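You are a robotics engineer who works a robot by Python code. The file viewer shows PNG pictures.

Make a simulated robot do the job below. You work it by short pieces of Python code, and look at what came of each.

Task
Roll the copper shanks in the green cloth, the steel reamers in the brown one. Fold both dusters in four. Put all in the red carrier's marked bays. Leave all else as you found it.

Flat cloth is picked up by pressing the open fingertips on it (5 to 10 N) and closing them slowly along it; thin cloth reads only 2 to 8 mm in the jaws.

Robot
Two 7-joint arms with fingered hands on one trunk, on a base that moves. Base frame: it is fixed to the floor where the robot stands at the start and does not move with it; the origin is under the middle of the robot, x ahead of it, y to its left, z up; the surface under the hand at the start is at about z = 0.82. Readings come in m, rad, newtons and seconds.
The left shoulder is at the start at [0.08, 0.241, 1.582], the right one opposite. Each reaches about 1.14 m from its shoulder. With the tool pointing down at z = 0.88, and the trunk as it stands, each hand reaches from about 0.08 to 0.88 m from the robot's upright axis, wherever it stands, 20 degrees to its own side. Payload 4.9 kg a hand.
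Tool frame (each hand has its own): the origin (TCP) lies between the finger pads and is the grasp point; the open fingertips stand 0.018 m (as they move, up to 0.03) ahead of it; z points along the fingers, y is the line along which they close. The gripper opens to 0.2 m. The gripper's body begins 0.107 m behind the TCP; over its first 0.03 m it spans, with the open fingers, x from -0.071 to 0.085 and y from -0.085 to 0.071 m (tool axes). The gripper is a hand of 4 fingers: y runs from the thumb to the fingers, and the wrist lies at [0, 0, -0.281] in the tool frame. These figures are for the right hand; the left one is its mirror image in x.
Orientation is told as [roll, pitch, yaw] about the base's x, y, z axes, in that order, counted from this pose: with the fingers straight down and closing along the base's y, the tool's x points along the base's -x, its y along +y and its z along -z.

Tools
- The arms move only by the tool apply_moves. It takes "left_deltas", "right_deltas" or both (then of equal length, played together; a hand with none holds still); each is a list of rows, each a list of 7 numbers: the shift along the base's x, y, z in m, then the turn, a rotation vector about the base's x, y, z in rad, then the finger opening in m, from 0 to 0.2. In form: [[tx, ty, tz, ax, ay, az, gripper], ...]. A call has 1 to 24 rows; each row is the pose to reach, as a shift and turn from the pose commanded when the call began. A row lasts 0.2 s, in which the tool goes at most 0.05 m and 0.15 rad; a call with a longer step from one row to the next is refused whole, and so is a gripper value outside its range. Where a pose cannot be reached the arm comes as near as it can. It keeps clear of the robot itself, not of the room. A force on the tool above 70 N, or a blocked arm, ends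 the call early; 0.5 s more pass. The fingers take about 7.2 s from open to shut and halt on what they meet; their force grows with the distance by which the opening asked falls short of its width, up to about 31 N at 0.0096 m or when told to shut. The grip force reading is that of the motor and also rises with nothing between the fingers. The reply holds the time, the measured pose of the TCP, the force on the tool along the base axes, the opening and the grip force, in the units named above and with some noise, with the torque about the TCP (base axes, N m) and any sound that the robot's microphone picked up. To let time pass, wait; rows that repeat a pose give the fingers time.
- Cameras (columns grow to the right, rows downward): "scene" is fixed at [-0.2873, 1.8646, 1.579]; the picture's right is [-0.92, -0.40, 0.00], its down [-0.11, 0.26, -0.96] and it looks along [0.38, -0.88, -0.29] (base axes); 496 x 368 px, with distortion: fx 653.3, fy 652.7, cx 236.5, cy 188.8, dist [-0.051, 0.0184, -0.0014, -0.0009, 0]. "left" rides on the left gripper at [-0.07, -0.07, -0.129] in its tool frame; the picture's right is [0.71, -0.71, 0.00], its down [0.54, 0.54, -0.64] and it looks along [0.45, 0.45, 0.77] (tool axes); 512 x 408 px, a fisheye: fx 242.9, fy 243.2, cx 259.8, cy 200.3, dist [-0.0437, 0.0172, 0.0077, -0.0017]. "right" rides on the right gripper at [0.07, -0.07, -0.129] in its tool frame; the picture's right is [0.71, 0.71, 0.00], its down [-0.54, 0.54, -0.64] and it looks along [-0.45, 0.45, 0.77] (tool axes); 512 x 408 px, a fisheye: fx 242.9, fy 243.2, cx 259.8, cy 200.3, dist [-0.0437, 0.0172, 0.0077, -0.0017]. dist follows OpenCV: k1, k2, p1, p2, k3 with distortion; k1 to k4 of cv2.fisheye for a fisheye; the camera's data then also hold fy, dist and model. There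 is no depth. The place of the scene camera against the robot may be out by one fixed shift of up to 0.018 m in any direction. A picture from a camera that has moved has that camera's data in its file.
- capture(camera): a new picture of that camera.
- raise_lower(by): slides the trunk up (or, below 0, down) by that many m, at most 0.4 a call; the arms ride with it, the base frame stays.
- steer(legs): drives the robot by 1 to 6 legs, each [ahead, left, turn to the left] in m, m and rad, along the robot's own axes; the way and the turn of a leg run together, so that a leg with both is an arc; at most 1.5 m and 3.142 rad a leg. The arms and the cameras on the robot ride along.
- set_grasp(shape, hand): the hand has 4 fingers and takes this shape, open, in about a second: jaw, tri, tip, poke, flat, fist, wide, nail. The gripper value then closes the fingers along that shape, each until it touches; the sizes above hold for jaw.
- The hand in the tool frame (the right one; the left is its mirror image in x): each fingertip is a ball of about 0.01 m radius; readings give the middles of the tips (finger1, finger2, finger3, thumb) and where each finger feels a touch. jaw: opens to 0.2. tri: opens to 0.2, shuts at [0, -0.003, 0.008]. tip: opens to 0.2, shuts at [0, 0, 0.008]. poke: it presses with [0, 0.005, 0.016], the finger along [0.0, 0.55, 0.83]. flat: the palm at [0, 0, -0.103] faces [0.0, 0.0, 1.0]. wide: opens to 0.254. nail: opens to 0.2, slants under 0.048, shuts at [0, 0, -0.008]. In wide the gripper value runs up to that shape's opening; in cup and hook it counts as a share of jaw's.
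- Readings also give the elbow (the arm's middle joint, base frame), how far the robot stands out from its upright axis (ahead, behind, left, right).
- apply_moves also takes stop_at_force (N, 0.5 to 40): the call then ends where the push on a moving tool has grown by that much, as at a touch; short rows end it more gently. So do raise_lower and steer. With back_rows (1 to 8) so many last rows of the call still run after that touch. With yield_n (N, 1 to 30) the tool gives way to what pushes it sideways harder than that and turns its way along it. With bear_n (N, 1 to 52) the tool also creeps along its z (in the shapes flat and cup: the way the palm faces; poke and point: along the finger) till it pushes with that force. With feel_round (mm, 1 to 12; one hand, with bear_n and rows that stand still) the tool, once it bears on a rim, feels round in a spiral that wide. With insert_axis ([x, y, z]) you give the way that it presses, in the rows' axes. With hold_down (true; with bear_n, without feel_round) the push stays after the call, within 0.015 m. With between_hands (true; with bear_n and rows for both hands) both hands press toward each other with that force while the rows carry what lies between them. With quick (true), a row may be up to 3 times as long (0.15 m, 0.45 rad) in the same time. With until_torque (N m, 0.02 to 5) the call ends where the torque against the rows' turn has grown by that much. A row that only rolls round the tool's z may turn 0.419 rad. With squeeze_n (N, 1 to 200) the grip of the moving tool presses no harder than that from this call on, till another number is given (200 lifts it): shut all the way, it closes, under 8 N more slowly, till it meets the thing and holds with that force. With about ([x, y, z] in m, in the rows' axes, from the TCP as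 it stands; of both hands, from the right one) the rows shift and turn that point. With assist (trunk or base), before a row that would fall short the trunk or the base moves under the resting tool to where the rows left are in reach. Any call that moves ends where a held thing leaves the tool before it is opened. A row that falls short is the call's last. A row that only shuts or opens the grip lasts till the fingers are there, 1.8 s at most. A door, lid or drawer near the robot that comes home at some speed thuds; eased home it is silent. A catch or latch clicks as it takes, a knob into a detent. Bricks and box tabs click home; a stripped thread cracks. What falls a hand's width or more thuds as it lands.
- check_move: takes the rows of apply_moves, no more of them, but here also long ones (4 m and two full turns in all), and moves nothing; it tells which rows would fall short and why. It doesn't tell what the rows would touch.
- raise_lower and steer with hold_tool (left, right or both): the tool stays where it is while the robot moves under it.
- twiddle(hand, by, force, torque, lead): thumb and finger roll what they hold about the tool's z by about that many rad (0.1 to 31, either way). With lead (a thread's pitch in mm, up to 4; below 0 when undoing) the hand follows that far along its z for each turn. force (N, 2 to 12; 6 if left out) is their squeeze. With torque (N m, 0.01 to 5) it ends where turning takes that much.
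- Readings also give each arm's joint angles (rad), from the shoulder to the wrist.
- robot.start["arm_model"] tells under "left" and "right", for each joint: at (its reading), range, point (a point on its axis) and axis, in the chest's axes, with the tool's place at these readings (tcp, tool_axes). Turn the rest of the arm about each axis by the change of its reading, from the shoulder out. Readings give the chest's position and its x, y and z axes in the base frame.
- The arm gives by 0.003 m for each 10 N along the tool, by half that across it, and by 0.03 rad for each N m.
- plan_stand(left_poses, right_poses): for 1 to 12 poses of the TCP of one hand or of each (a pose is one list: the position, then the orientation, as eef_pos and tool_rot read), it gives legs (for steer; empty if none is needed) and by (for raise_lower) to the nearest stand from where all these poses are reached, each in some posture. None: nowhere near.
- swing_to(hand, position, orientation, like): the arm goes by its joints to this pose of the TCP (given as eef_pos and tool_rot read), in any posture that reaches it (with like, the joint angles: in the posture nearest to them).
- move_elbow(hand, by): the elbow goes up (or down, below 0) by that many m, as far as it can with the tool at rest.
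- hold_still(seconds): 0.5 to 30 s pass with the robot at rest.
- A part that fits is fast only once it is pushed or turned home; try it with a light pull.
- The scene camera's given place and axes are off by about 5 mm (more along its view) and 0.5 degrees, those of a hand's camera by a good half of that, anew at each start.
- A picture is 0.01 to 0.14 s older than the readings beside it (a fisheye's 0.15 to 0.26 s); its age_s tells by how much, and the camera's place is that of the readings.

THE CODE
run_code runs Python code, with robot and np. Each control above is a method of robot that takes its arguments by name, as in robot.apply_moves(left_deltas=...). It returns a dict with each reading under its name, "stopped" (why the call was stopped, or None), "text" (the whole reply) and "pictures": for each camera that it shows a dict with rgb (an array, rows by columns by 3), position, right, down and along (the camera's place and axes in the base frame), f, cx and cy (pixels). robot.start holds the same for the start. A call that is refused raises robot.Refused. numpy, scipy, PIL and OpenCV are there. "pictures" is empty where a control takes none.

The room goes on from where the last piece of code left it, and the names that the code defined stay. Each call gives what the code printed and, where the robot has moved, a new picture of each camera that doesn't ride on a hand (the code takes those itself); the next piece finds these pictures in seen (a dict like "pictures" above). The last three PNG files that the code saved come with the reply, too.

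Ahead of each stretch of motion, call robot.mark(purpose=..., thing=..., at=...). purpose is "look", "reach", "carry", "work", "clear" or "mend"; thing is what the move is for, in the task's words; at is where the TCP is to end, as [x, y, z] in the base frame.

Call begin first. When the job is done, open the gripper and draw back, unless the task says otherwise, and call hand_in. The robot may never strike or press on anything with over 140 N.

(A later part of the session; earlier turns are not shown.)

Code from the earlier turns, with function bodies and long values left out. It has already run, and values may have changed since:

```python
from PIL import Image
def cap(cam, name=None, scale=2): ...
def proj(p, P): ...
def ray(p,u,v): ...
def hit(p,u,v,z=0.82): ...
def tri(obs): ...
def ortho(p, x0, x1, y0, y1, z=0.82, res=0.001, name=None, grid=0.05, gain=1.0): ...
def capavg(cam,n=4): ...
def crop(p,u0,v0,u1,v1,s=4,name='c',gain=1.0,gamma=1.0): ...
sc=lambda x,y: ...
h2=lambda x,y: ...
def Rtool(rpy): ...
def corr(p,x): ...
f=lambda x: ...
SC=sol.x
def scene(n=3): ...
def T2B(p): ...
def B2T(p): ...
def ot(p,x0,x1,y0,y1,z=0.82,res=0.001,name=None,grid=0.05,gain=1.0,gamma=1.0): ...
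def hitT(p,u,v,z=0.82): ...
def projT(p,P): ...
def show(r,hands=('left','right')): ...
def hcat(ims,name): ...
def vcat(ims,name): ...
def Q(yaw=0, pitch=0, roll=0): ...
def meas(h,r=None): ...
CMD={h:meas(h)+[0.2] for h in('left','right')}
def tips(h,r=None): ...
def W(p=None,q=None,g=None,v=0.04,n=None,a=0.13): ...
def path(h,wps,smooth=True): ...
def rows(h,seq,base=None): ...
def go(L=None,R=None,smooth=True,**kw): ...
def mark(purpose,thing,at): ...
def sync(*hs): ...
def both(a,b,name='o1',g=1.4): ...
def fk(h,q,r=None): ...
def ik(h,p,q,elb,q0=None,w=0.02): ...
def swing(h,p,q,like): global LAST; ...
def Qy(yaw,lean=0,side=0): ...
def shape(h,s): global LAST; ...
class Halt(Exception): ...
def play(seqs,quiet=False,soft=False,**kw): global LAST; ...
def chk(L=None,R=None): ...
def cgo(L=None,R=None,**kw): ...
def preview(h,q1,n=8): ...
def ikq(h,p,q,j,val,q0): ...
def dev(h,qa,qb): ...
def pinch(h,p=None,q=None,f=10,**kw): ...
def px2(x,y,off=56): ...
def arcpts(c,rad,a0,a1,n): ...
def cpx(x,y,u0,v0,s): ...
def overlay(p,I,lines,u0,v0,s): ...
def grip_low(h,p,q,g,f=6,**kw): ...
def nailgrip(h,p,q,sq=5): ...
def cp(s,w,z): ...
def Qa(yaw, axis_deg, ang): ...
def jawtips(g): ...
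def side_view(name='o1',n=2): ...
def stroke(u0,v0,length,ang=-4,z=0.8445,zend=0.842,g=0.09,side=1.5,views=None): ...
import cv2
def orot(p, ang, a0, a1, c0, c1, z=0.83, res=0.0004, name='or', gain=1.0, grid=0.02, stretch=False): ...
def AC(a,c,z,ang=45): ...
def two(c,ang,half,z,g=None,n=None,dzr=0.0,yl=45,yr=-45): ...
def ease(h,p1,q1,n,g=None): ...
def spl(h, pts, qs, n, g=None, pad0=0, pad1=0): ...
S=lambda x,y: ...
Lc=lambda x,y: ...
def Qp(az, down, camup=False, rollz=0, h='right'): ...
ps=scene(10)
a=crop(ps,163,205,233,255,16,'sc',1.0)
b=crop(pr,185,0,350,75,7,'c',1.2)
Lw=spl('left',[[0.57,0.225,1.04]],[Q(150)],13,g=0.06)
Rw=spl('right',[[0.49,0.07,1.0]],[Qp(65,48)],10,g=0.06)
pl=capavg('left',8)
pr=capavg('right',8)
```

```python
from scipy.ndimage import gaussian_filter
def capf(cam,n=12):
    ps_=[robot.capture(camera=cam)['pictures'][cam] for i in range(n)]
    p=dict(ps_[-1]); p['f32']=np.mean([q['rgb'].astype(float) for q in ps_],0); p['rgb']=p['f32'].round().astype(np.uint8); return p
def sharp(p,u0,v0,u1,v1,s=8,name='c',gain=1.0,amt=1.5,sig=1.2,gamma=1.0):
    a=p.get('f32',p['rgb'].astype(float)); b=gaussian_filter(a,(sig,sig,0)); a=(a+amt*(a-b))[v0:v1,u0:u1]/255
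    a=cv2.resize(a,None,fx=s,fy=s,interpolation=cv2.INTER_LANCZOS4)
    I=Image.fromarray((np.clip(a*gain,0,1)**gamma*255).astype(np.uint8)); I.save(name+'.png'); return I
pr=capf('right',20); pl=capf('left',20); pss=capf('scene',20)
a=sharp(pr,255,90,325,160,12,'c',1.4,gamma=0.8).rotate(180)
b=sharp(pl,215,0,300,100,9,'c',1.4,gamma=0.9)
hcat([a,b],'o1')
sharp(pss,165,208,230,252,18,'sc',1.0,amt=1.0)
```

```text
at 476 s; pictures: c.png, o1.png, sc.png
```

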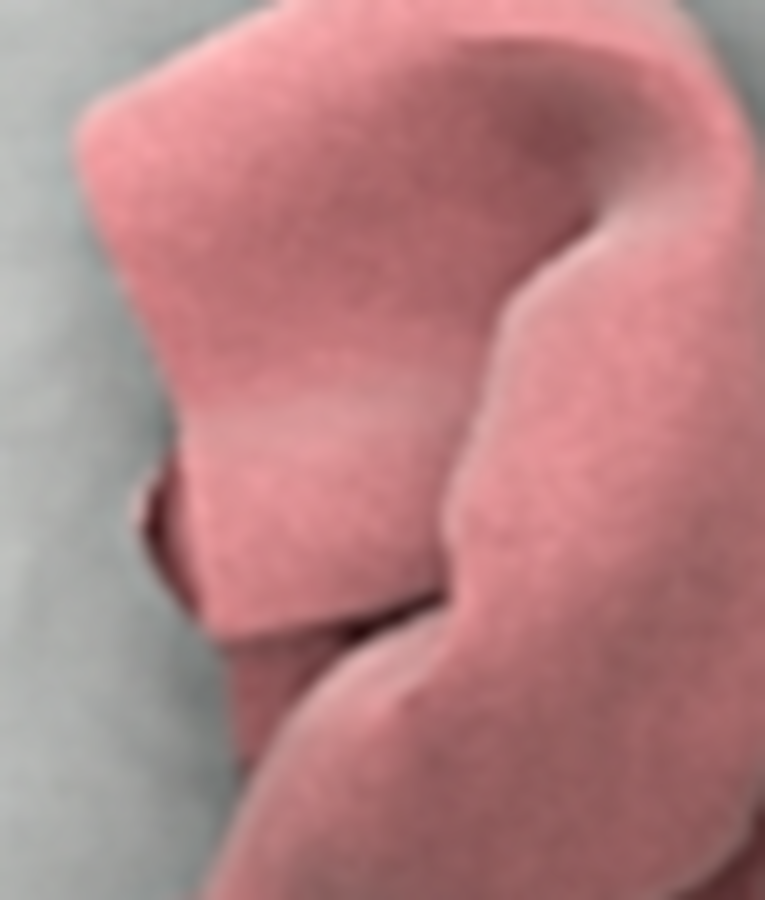

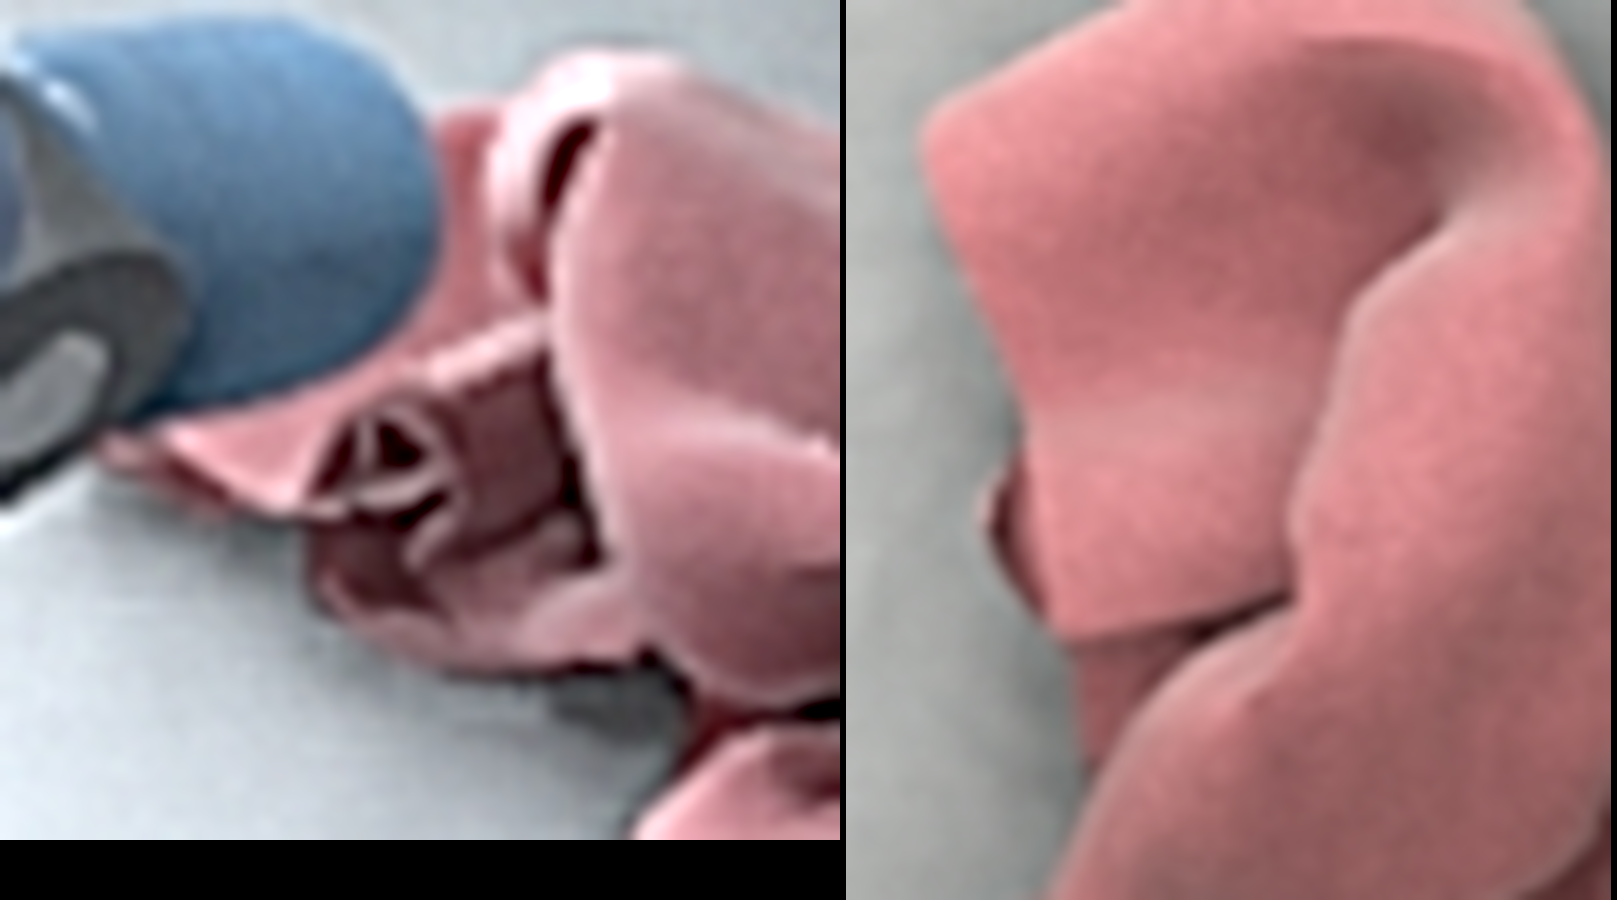

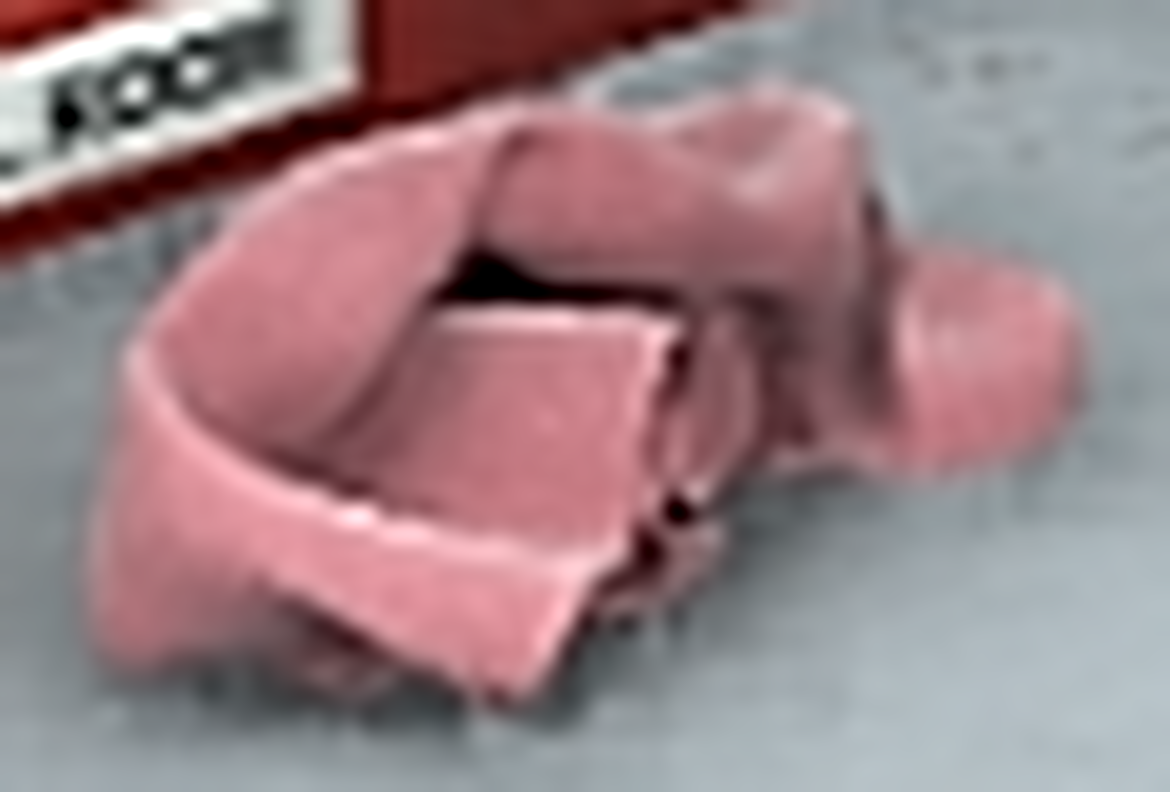

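```python
ps=corr(pss,SC)
S=lambda x,y:(ps,)+cpx(x,y,165,208,18); Lc=lambda x,y:(pl,)+cpx(x,y,150,0,6); Rc=lambda x,y:(pr,)+cpx(x,y,150,0,6)
for n,o in [('ridge near end',[S(575,560),Lc(442,92)]),('valley',[S(630,520),Lc(510,265),Rc(905,705)]),('square',[S(680,320),Lc(530,425),Rc(830,770)]),('ridge far',[S(130,360),Lc(820,15)]),
            ('knee',[S(1080,340),Rc(762,495)]),('knee b',[Lc(435,700),Rc(755,480)]),('top',[S(510,105),Lc(700,360),Rc(745,930)]),('far bulge',[Lc(955,650),Rc(440,755)])]:
    X,e=tri(o); print(n,B2T(X).round(3),e)
for z in(0.822,0.83,0.84,0.85): print(z,hitT(pr,*cpx(487,468,150,0,6),z).round(3),hitT(pr,*cpx(590,408,150,0,6),z).round(3),hitT(pr,*cpx(560,505,150,0,6),z).round(3))
sharp(pr,205,55,290,135,12,'c',1.4,gamma=0.8)
ot(pr,0.48,0.68,0.10,0.30,z=0.83,res=0.0002,name='o1',gain=1.4,grid=0.02)
```

```text
ridge near end [0.494 0.334 0.85 ] [array([0.1, 0. ]), array([ 0. , -0.1])]
valley [0.518 0.296 0.836] [array([0.2, 1.1]), array([1. , 1.8]), array([0.9, 1.8])]
square [0.532 0.267 0.865] [array([0.4, 0.3]), array([1.5, 0.4]), array([0.8, 0.5])]
ridge far [0.563 0.368 0.878] [array([1. , 0.2]), array([ 2.3, -1. ])]
knee [0.517 0.176 0.839] [array([0.5, 0.6]), array([-0.9,  1.5])]
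knee b [0.521 0.185 0.825] [array([-0.2, -0.1]), array([-0.2,  0. ])]
top [0.561 0.286 0.902] [array([-1.2,  0.9]), array([1. , 5.8]), array([3.4, 1. ])]
far bulge [0.637 0.238 0.85 ] [array([0.9, 0.9]), array([ 1. , -0.4])]
0.822 [0.575 0.157 0.822] [0.544 0.148 0.822] [0.568 0.178 0.822]
0.83 [0.569 0.148 0.83 ] [0.539 0.139 0.83 ] [0.562 0.169 0.83 ]
0.84 [0.562 0.137 0.84 ] [0.533 0.128 0.84 ] [0.555 0.156 0.84 ]
0.85 [0.554 0.125 0.85 ] [0.527 0.118 0.85 ] [0.548 0.144 0.85 ]
at 476 s; pictures: c.png, o1.png
```

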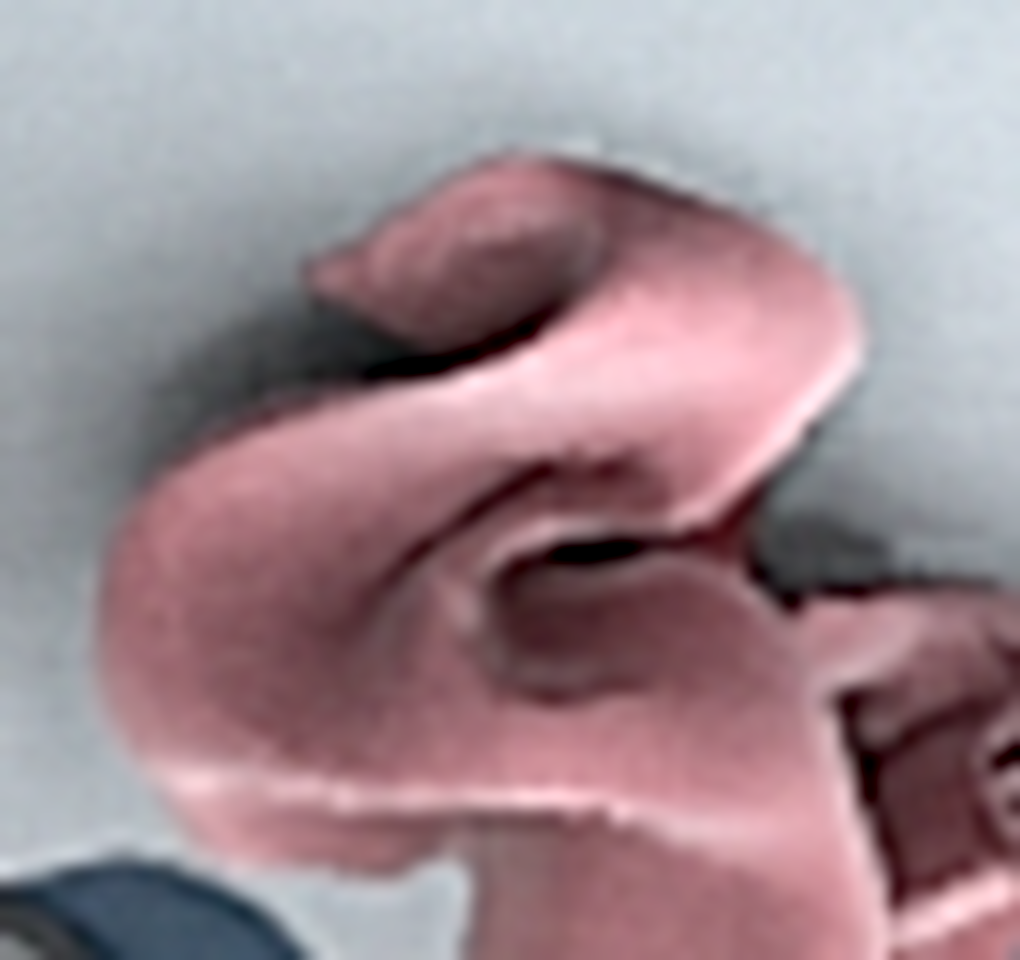

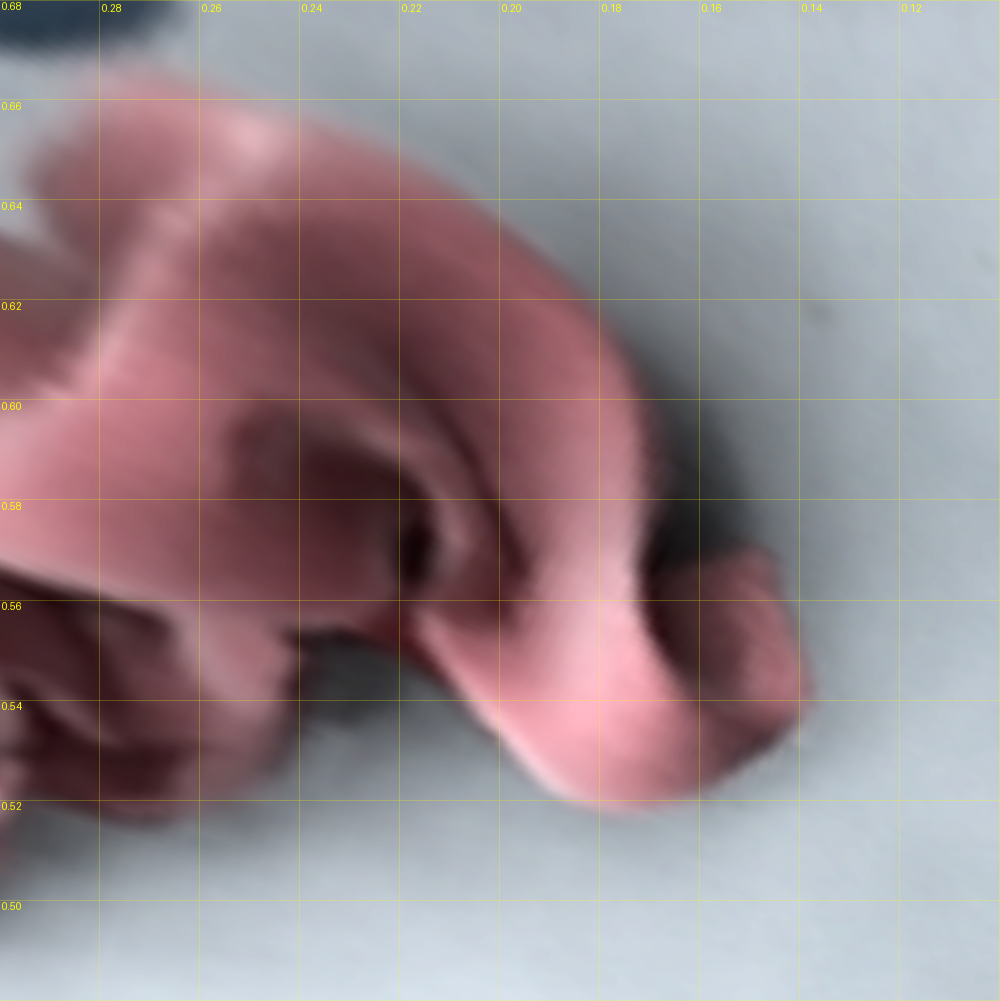

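```python
mark('mend','pink duster edge',[0.488,0.325,0.92])
r=cgo(L=spl('left',[[0.487,0.33,0.925]],[Q(167)],8,g=0.06),smooth=False)
P=np.array([0.53,0.11,0.95]); qq=Q(45,0,10)
x,ep,eo,e=ik('right',P,qq,np.array([0.3,-0.35,1.3]),np.array([1.2,1.3,-2.2,2.2,1.0,-1.2,-1.0])); print(x.round(2),e.round(2)); preview('right',x)
x2,ep,eo,e=ik('right',P,qq,np.array([0.4,-0.35,1.45]),np.array([1.2,1.3,-2.2,2.2,1.0,-1.2,-1.0])); print(x2.round(2),e.round(2))
pl=capf('left',8); sharp(pl,170,40,360,230,6,'c',1.4,amt=1.0)
```

```text
['every row is in reach']
t 478.6 stopped: None
left T [0.4863 0.3291 0.9239] rpy [  0.    0.  166.8] F [-0.8  1.1 -0.1] gap 0.0609 gf 0.1 elb [0.49 0.73 1.3 ] q [0.7, 1.32, -2.06, 2.27, 1.06, -1.38, -0.11]
[ 1.04  1.2  -1.93  2.26  1.1  -1.36 -1.06] [ 0.38 -0.33  1.26]
0.0 [0.486 0.075 1.002] low 0.978 elb [ 0.37 -0.36  1.52]
0.12 [0.454 0.14  1.021] low 0.992 elb [ 0.38 -0.37  1.49]
0.25 [0.419 0.179 1.032] low 1.001 elb [ 0.38 -0.37  1.46]
0.38 [0.392 0.195 1.031] low 1.0 elb [ 0.39 -0.37  1.42]
0.5 [0.381 0.194 1.018] low 0.987 elb [ 0.39 -0.36  1.39]
0.62 [0.392 0.184 0.996] low 0.967 elb [ 0.39 -0.36  1.35]
0.75 [0.423 0.166 0.973] low 0.948 elb [ 0.39 -0.35  1.32]
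0.88 [0.472 0.142 0.956] low 0.937 elb [ 0.38 -0.34  1.29]
1.0 [0.53 0.11 0.95] low 0.937 elb [ 0.38 -0.33  1.26]
[ 0.86  1.56 -2.13  2.26  1.19 -0.97 -0.88] [ 0.46 -0.31  1.41]
at 479 s; pictures: scene, c.png
```

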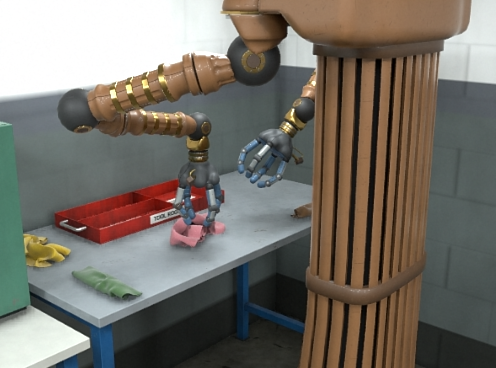

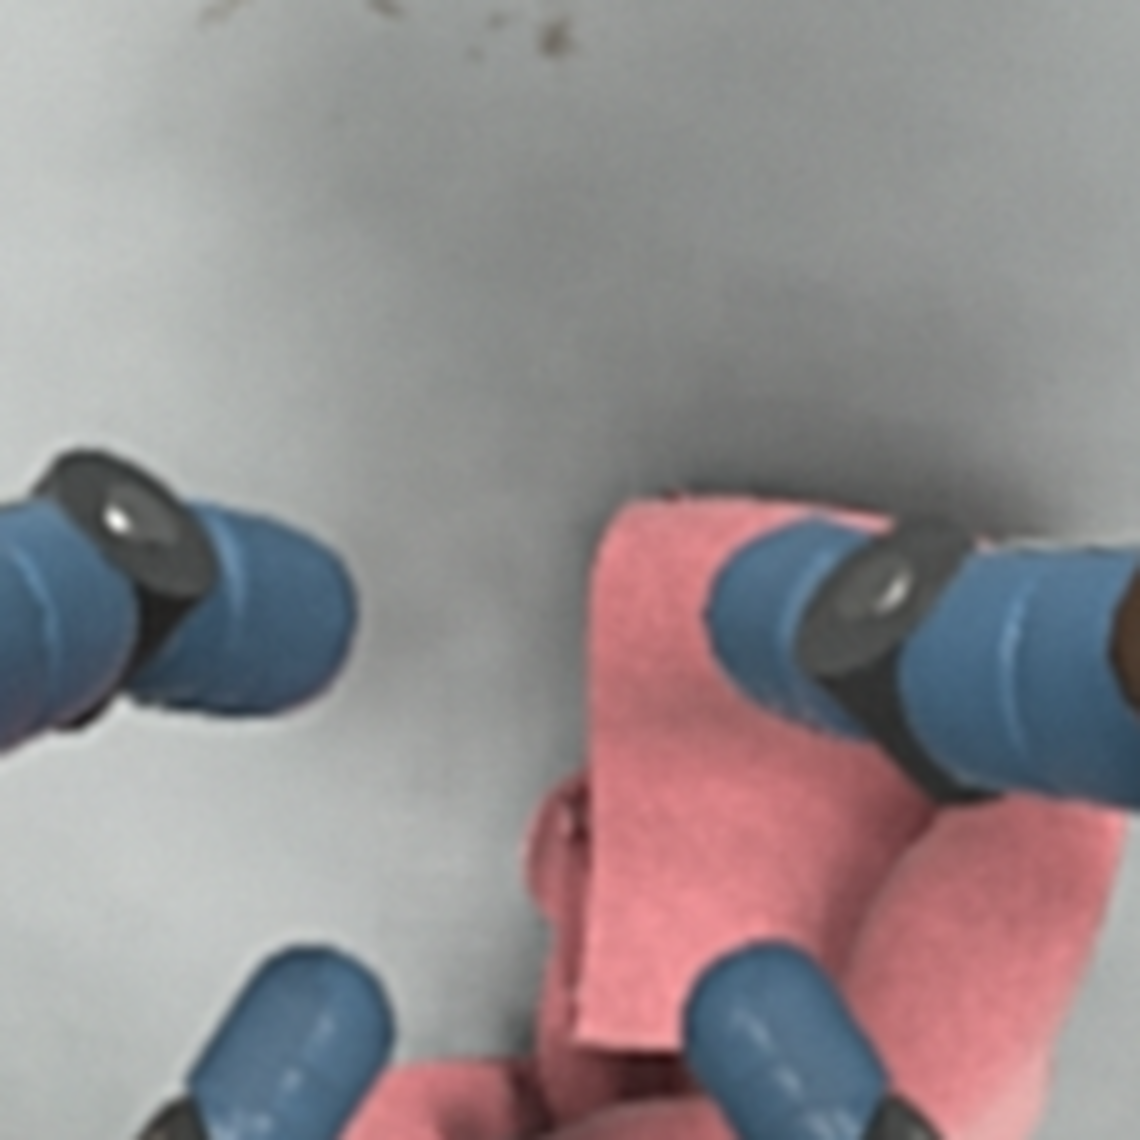

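```python
mark('mend','pink duster corner end',P)
r=swing('right',P,qq,x)
pr=capf('right',8); sharp(pr,170,90,360,280,6,'c',1.4,amt=1.0)
a=ot(pr,0.46,0.64,0.10,0.28,z=0.835,res=0.0003,name='o1',gain=1.4,grid=0.02)
b=ot(pl,0.46,0.64,0.22,0.40,z=0.84,res=0.0003,name='o1',gain=1.4,grid=0.02)
hcat([b,a],'o1')
```

```text
t 482.3 stopped: None
right T [0.5299 0.1103 0.9501] rpy [ 7.2 -7.  44.4] F [-1.7 -0.5 -0.6] gap 0.06 gf 0.1 elb [ 0.39 -0.33  1.26] q [1.02, 1.2, -1.93, 2.26, 1.1, -1.38, -1.04]
at 482 s; pictures: scene, c.png, o1.png
```

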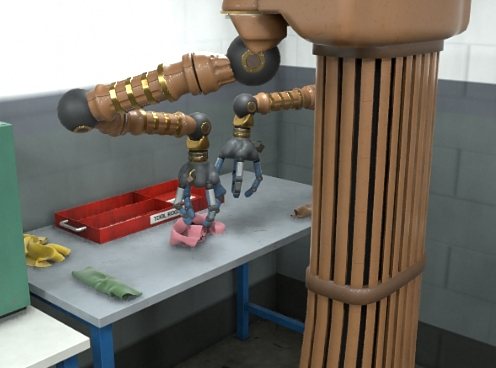

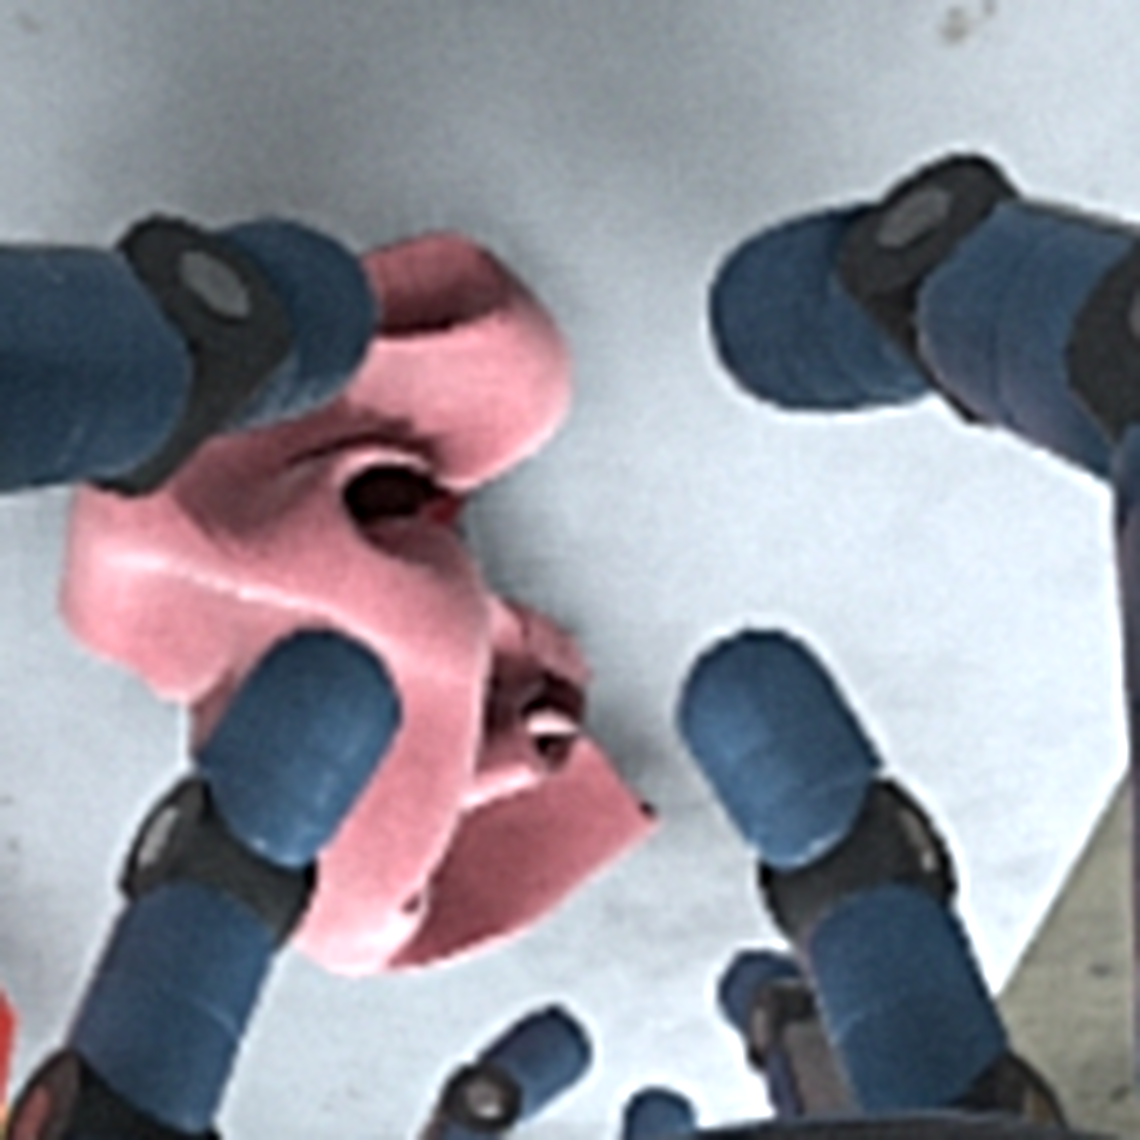

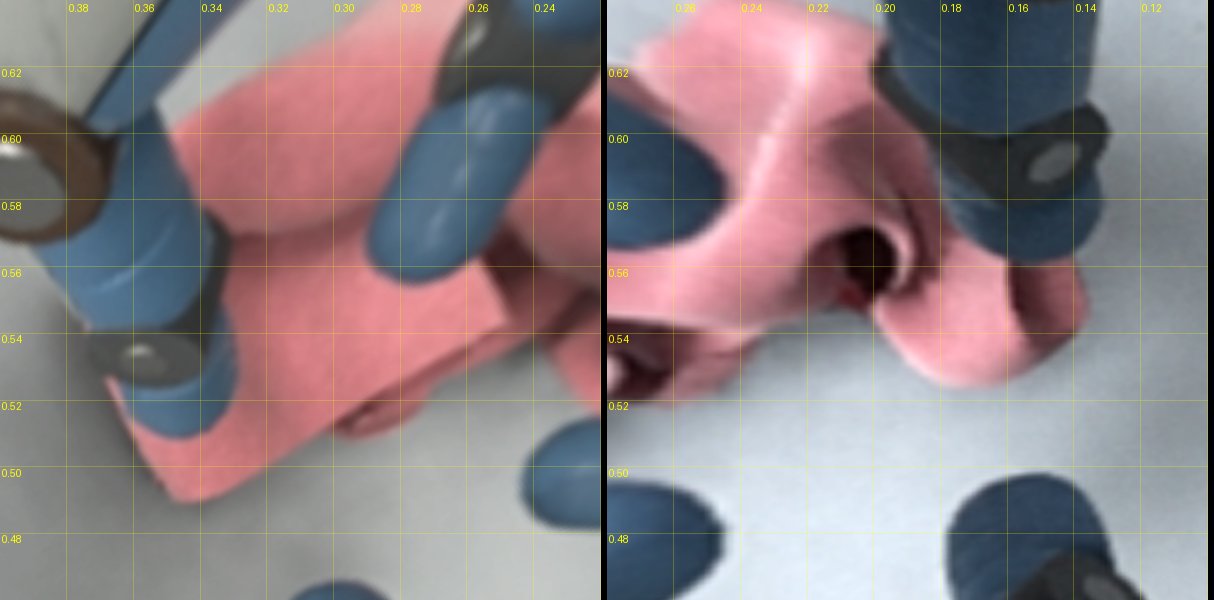

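```python
def gather(h,p0,p1,q,g0,f=10,z=0.8435,down=None):
    k='L' if h=='left' else 'R'
    cgo(**{k:[W(np.r_[p0,0.875],q,g0),W(np.r_[p0,0.851],v=0.012)]},quiet=True)
    r=go(**{k:[W(np.r_[p0,z]),W(n=4)]},bear_n=f,smooth=False,quiet=True)
    F=B2T(r[h+'_wrist_force']); m=meas(h)[0]; print('pressed',m.round(4),F.round(1),r.get(h+'_touch'))
    if m[2]>0.845: raise Halt('stands high')
    return shut(h,p1,g0,f)
def shut(h,p1,g0,f=10):
    k='L' if h=='left' else 'R'; m=meas(h)[0]
    CMD[h][2]=0.0; n=int(np.ceil(g0/0.028/0.2))
    r=go(**{k:[W(np.r_[p1,m[2]],n=n),W(n=4)]},bear_n=f,smooth=False)
    CMD[h][0]=CMD[h][0]-[0,0,0.00042*B2T(r[h+'_wrist_force'])[2]]
    print(tips(h).round(3)); return r
mark('mend','pink duster edge',[0.503,0.3345,0.84])
r=gather('left',[0.487,0.326],[0.503,0.3345],Q(165),0.06)
pl=capf('left',4); a=sharp(pl,170,90,360,280,4,'c',1.5,amt=0.7)
pr=capf('right',4); b=sharp(pr,170,90,360,280,4,'c',1.3,amt=0.7); hcat([a,b],'o1')
```

```text
['every row is in reach']
pressed [0.4866 0.3258 0.8397] [-0.  -0.5 12.5] [[-0.0383, -0.0001, 0.0198], [-0.0027, 0.0383, 0.0199], None, None]
t 488.5 stopped: None
left T [0.5022 0.3333 0.842 ] rpy [  0.3   0.2 165. ] F [-0.8 -1.3  6.9] gap 0.0081 gf 31.3 elb [0.48 0.72 1.27] q [0.69, 1.25, -2.17, 2.12, 0.96, -1.27, -0.21]
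[[0.496 0.338 0.833]
 [0.505 0.327 0.831]
 [0.516 0.331 0.837]
 [0.505 0.346 0.836]]
at 490 s; pictures: scene, c.png, o1.png
```

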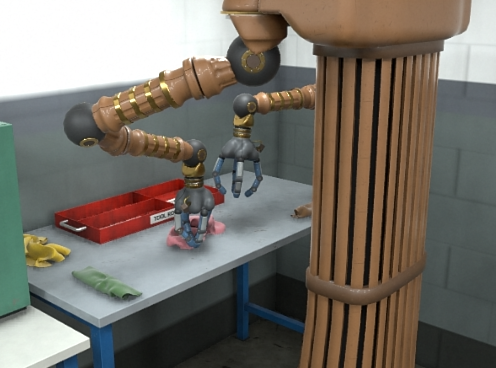

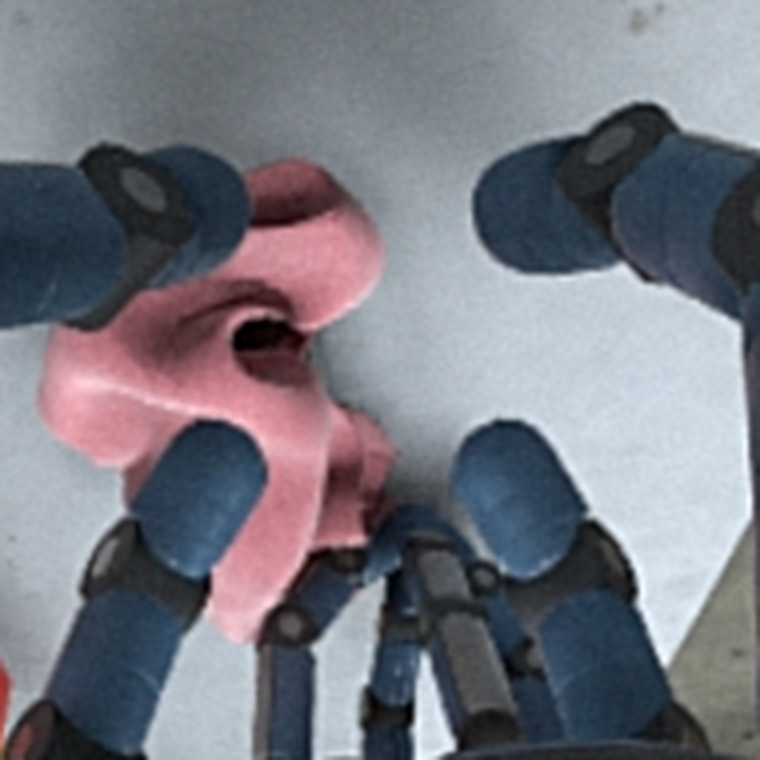

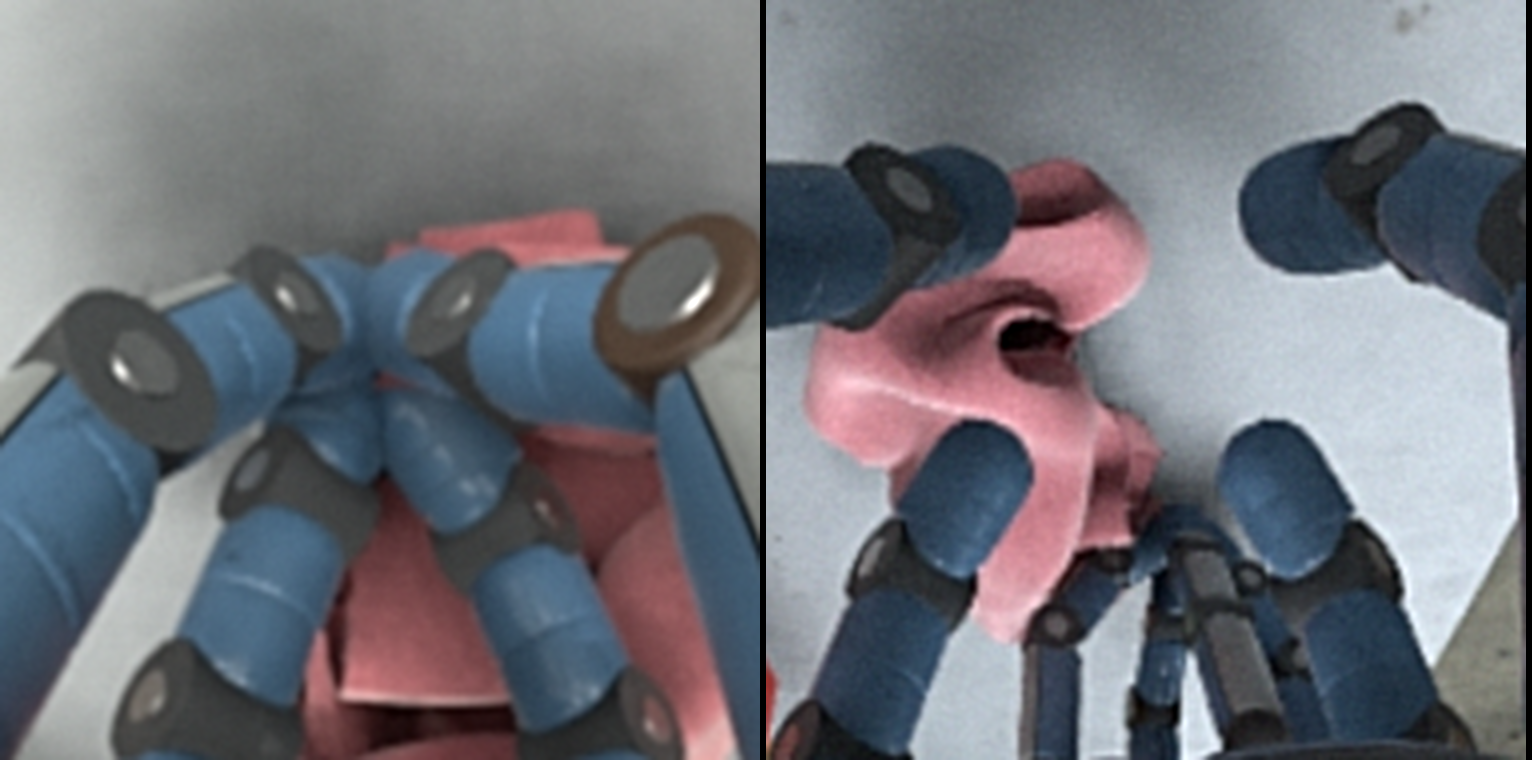

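```python
mark('mend','pink duster corner end',[0.532,0.168,0.84])
r=cgo(L=[W([0.50,0.337,0.858],Q(165,0,-8),n=3),W([0.497,0.345,0.875],Q(165,0,-22),n=3)],R=[W([0.53,0.13,0.935],Q(45,0,6),0.055,n=3),W([0.532,0.165,0.90],Q(45),0.052,n=3)])
pl=capf('left',2); a=sharp(pl,150,60,380,290,4,'c',1.5,amt=0.7)
pr=capf('right',2); b=sharp(pr,150,60,380,290,4,'c',1.3,amt=0.7); hcat([a,b],'o1')
ps=scene(3); crop(ps,150,190,240,260,12,'sc',1.0)
```

```text
['every row is in reach']
t 492.0 stopped: None
left T [0.4968 0.3462 0.8749] rpy [ 21.    5.3 166. ] F [-2.6  1.6 -1.2] gap 0.0081 gf 30.8 elb [0.39 0.83 1.28] q [1.01, 1.28, -2.21, 2.21, 1.02, -0.91, -0.48]
right T [0.5322 0.1649 0.8999] rpy [ 0.1  0.  45.1] F [-0.9  2.6  1.4] gap 0.0519 gf 0.1 elb [ 0.46 -0.24  1.23] q [0.76, 1.14, -1.96, 2.13, 1.0, -1.5, -0.88]
at 494 s; pictures: scene, c.png, o1.png, sc.png
```

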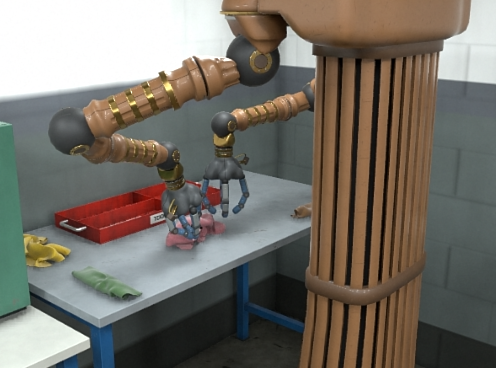

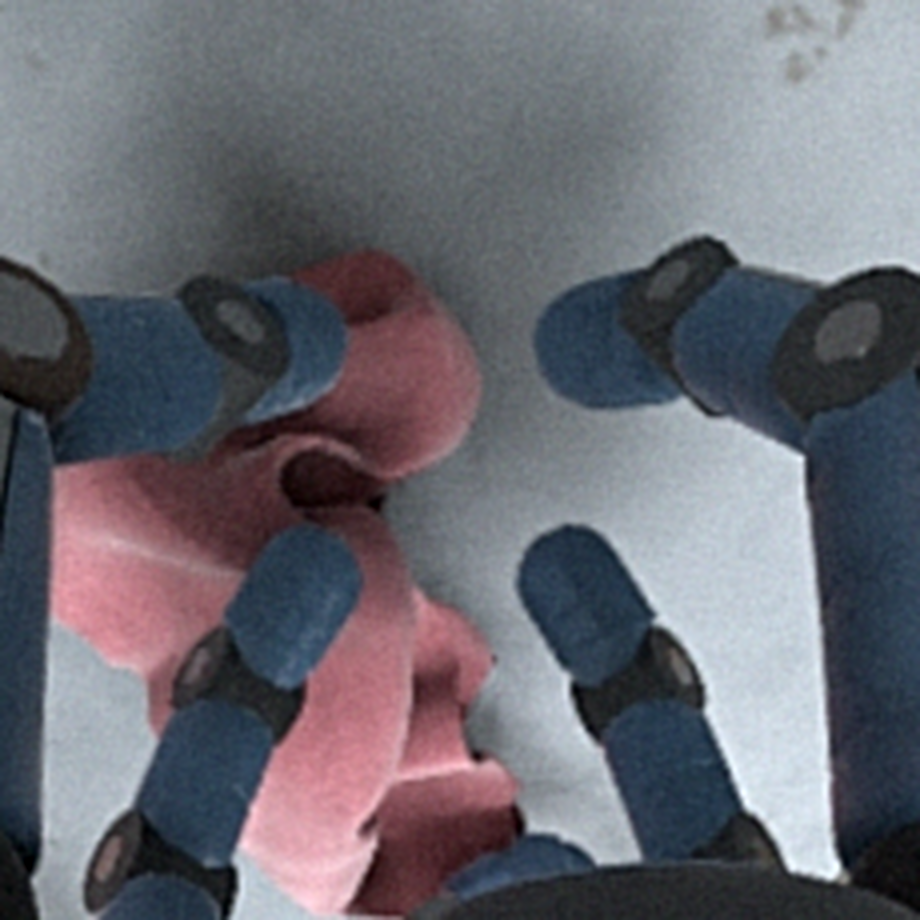

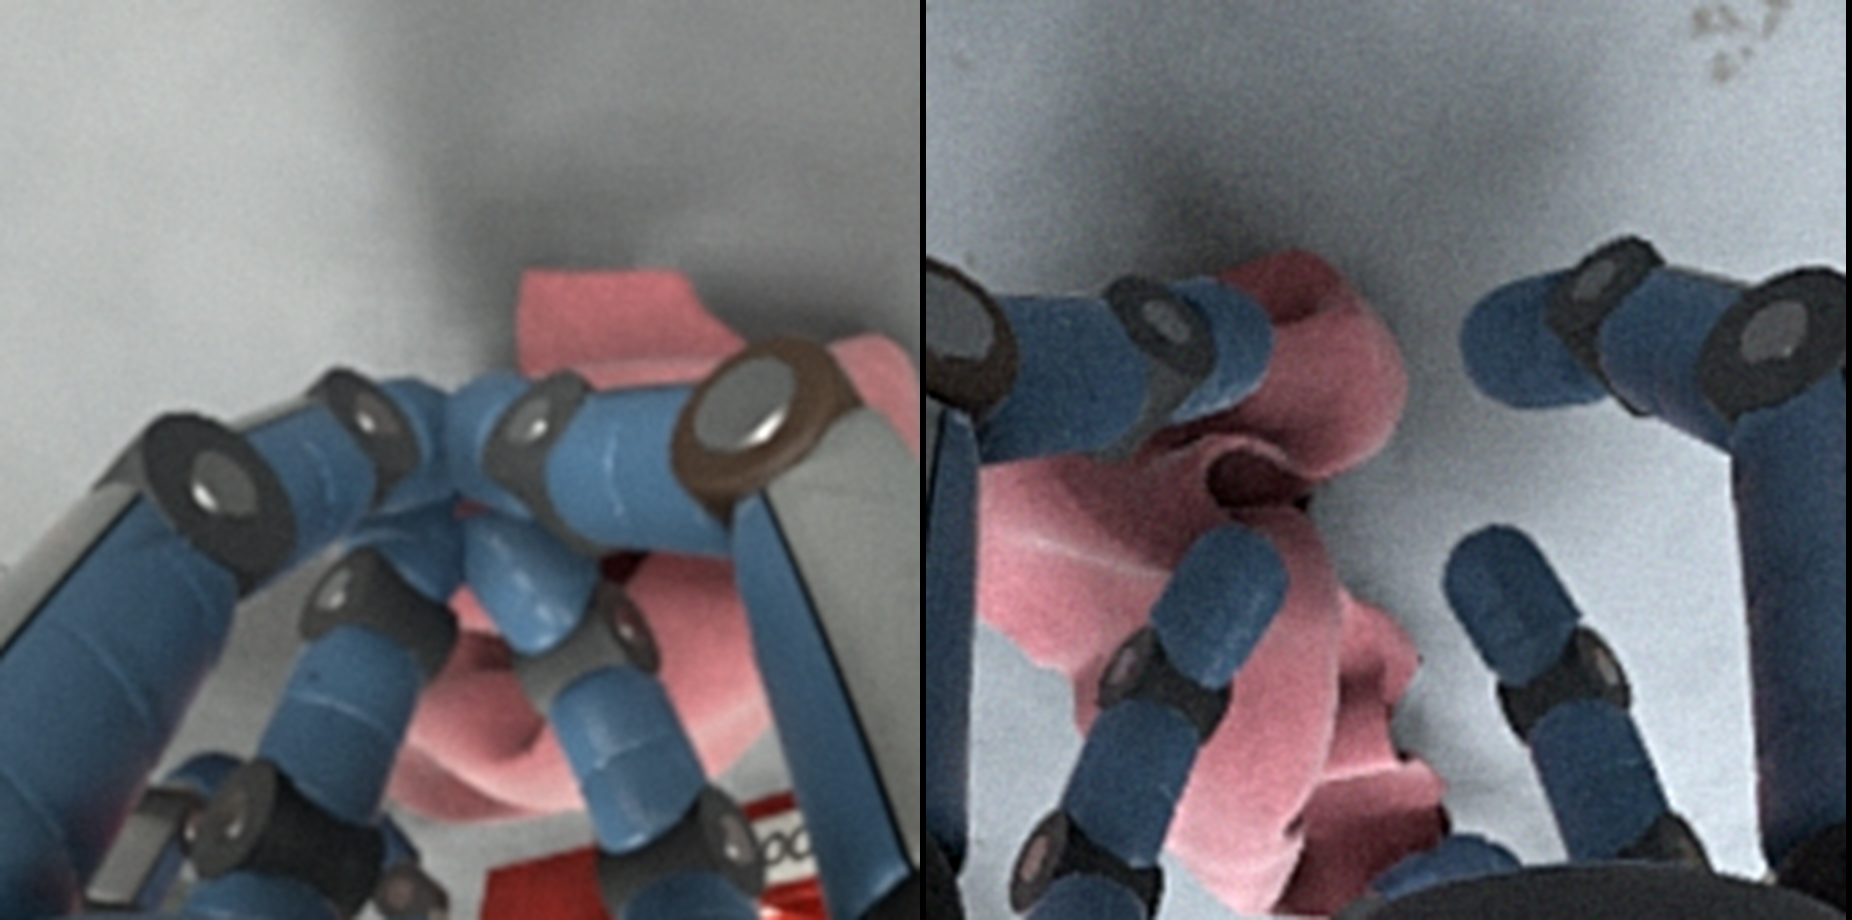

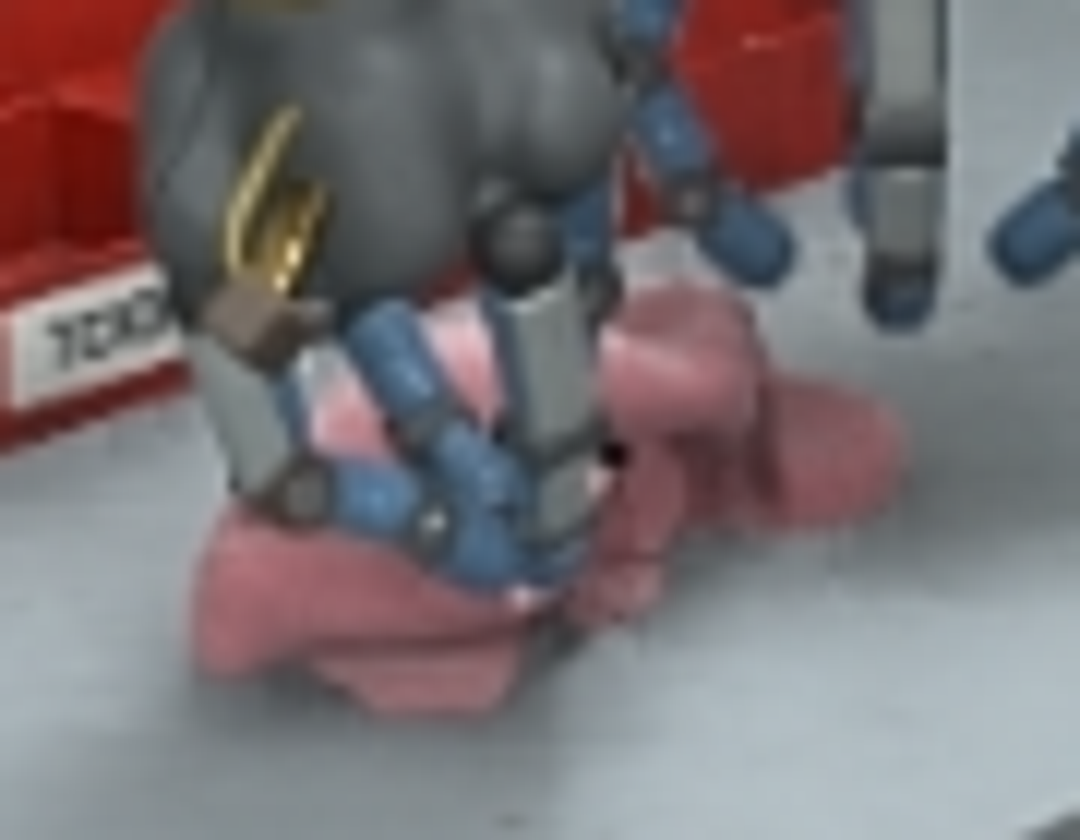

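```python
go(R=[W([0.532,0.170,0.875],Q(45),0.052),W([0.532,0.170,0.851],v=0.012)],quiet=True)
r=go(R=[W([0.532,0.170,0.8435]),W(n=3)],bear_n=10,smooth=False)
if meas('right')[0][2]<0.85:
    r=shut('right',[0.537,0.171],0.052)
pr=capf('right',1); b=sharp(pr,150,60,380,290,4,'c',1.3,amt=0.3)
```

```text
t 499.0 stopped: None
right T [0.5322 0.1698 0.8419] rpy [ 0.1 -0.2 45.1] F [-1.   0.7  3.7] gap 0.0519 gf 0.1 elb [ 0.45 -0.23  1.21] q [0.75, 1.08, -2.03, 2.04, 0.92, -1.43, -0.9]
t 504.2 stopped: None
right T [0.5358 0.1713 0.8402] rpy [ 0.1 -0.2 45.1] F [-1.6 -0.4 10.4] gap 0.009 gf 30.9 elb [ 0.45 -0.23  1.2 ] q [0.74, 1.08, -2.02, 2.03, 0.93, -1.42, -0.91]
[[0.533 0.169 0.832]
 [0.527 0.18  0.832]
 [0.547 0.183 0.834]
 [0.545 0.162 0.834]]
at 504 s; pictures: scene, c.png
```

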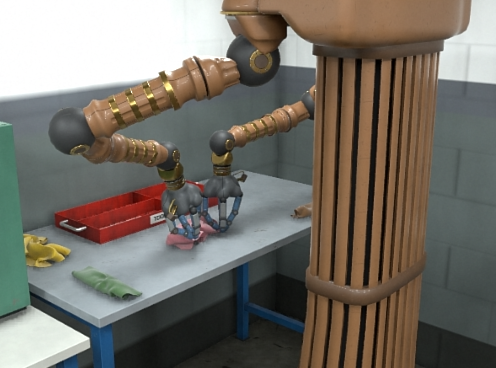

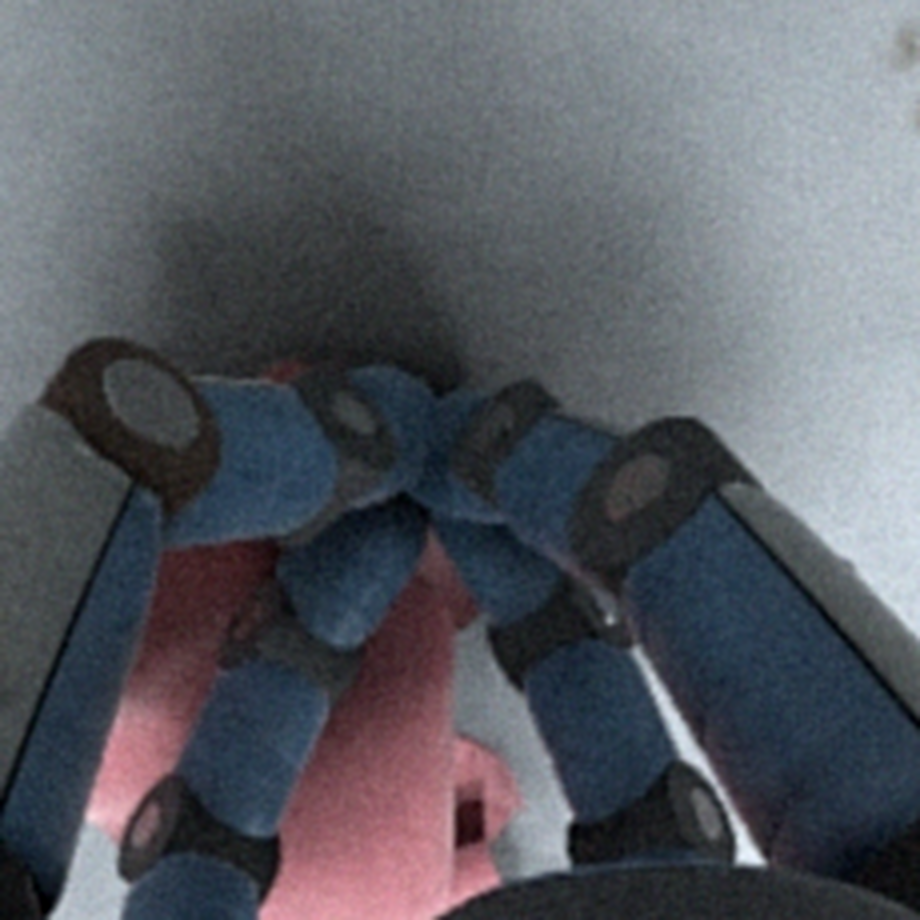

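```python
mark('work','pink duster',[0.60,0.40,1.14])
Lw=spl('left',[[0.53,0.365,1.0],[0.60,0.40,1.14]],[Q(155,0,-20),Q(145,0,-15)],14)
Rw=spl('right',[[0.55,0.14,0.99],[0.60,0.11,1.14]],[Q(45,0,8),Q(45,0,15)],14)
r=cgo(Lw,Rw,smooth=False,soft=True)
ps=scene(1); pl=capavg('left',1); pr=capavg('right',1)
a=crop(ps,140,90,260,240,6,'sc',1.0)
both(pl,pr,'bb',1.3)
```

```text
['every row is in reach']
t 507.6 stopped: None
left T [0.6002 0.4003 1.1403] rpy [ 12.2   8.5 146.1] F [-1.7  0.1 -1.1] gap 0.0081 gf 31.1 elb [0.41 0.84 1.5 ] q [1.0, 1.75, -1.72, 2.23, 1.72, -1.1, -1.0]
right T [0.6013 0.1092 1.1411] rpy [ 10.4 -10.3  44.1] F [-0.7 -0.4  0.7] gap 0.009 gf 30.9 elb [ 0.42 -0.33  1.34] q [0.96, 1.35, -1.48, 2.22, 1.53, -1.53, -1.12]
at 508 s; pictures: scene, sc.png, bb.png
```

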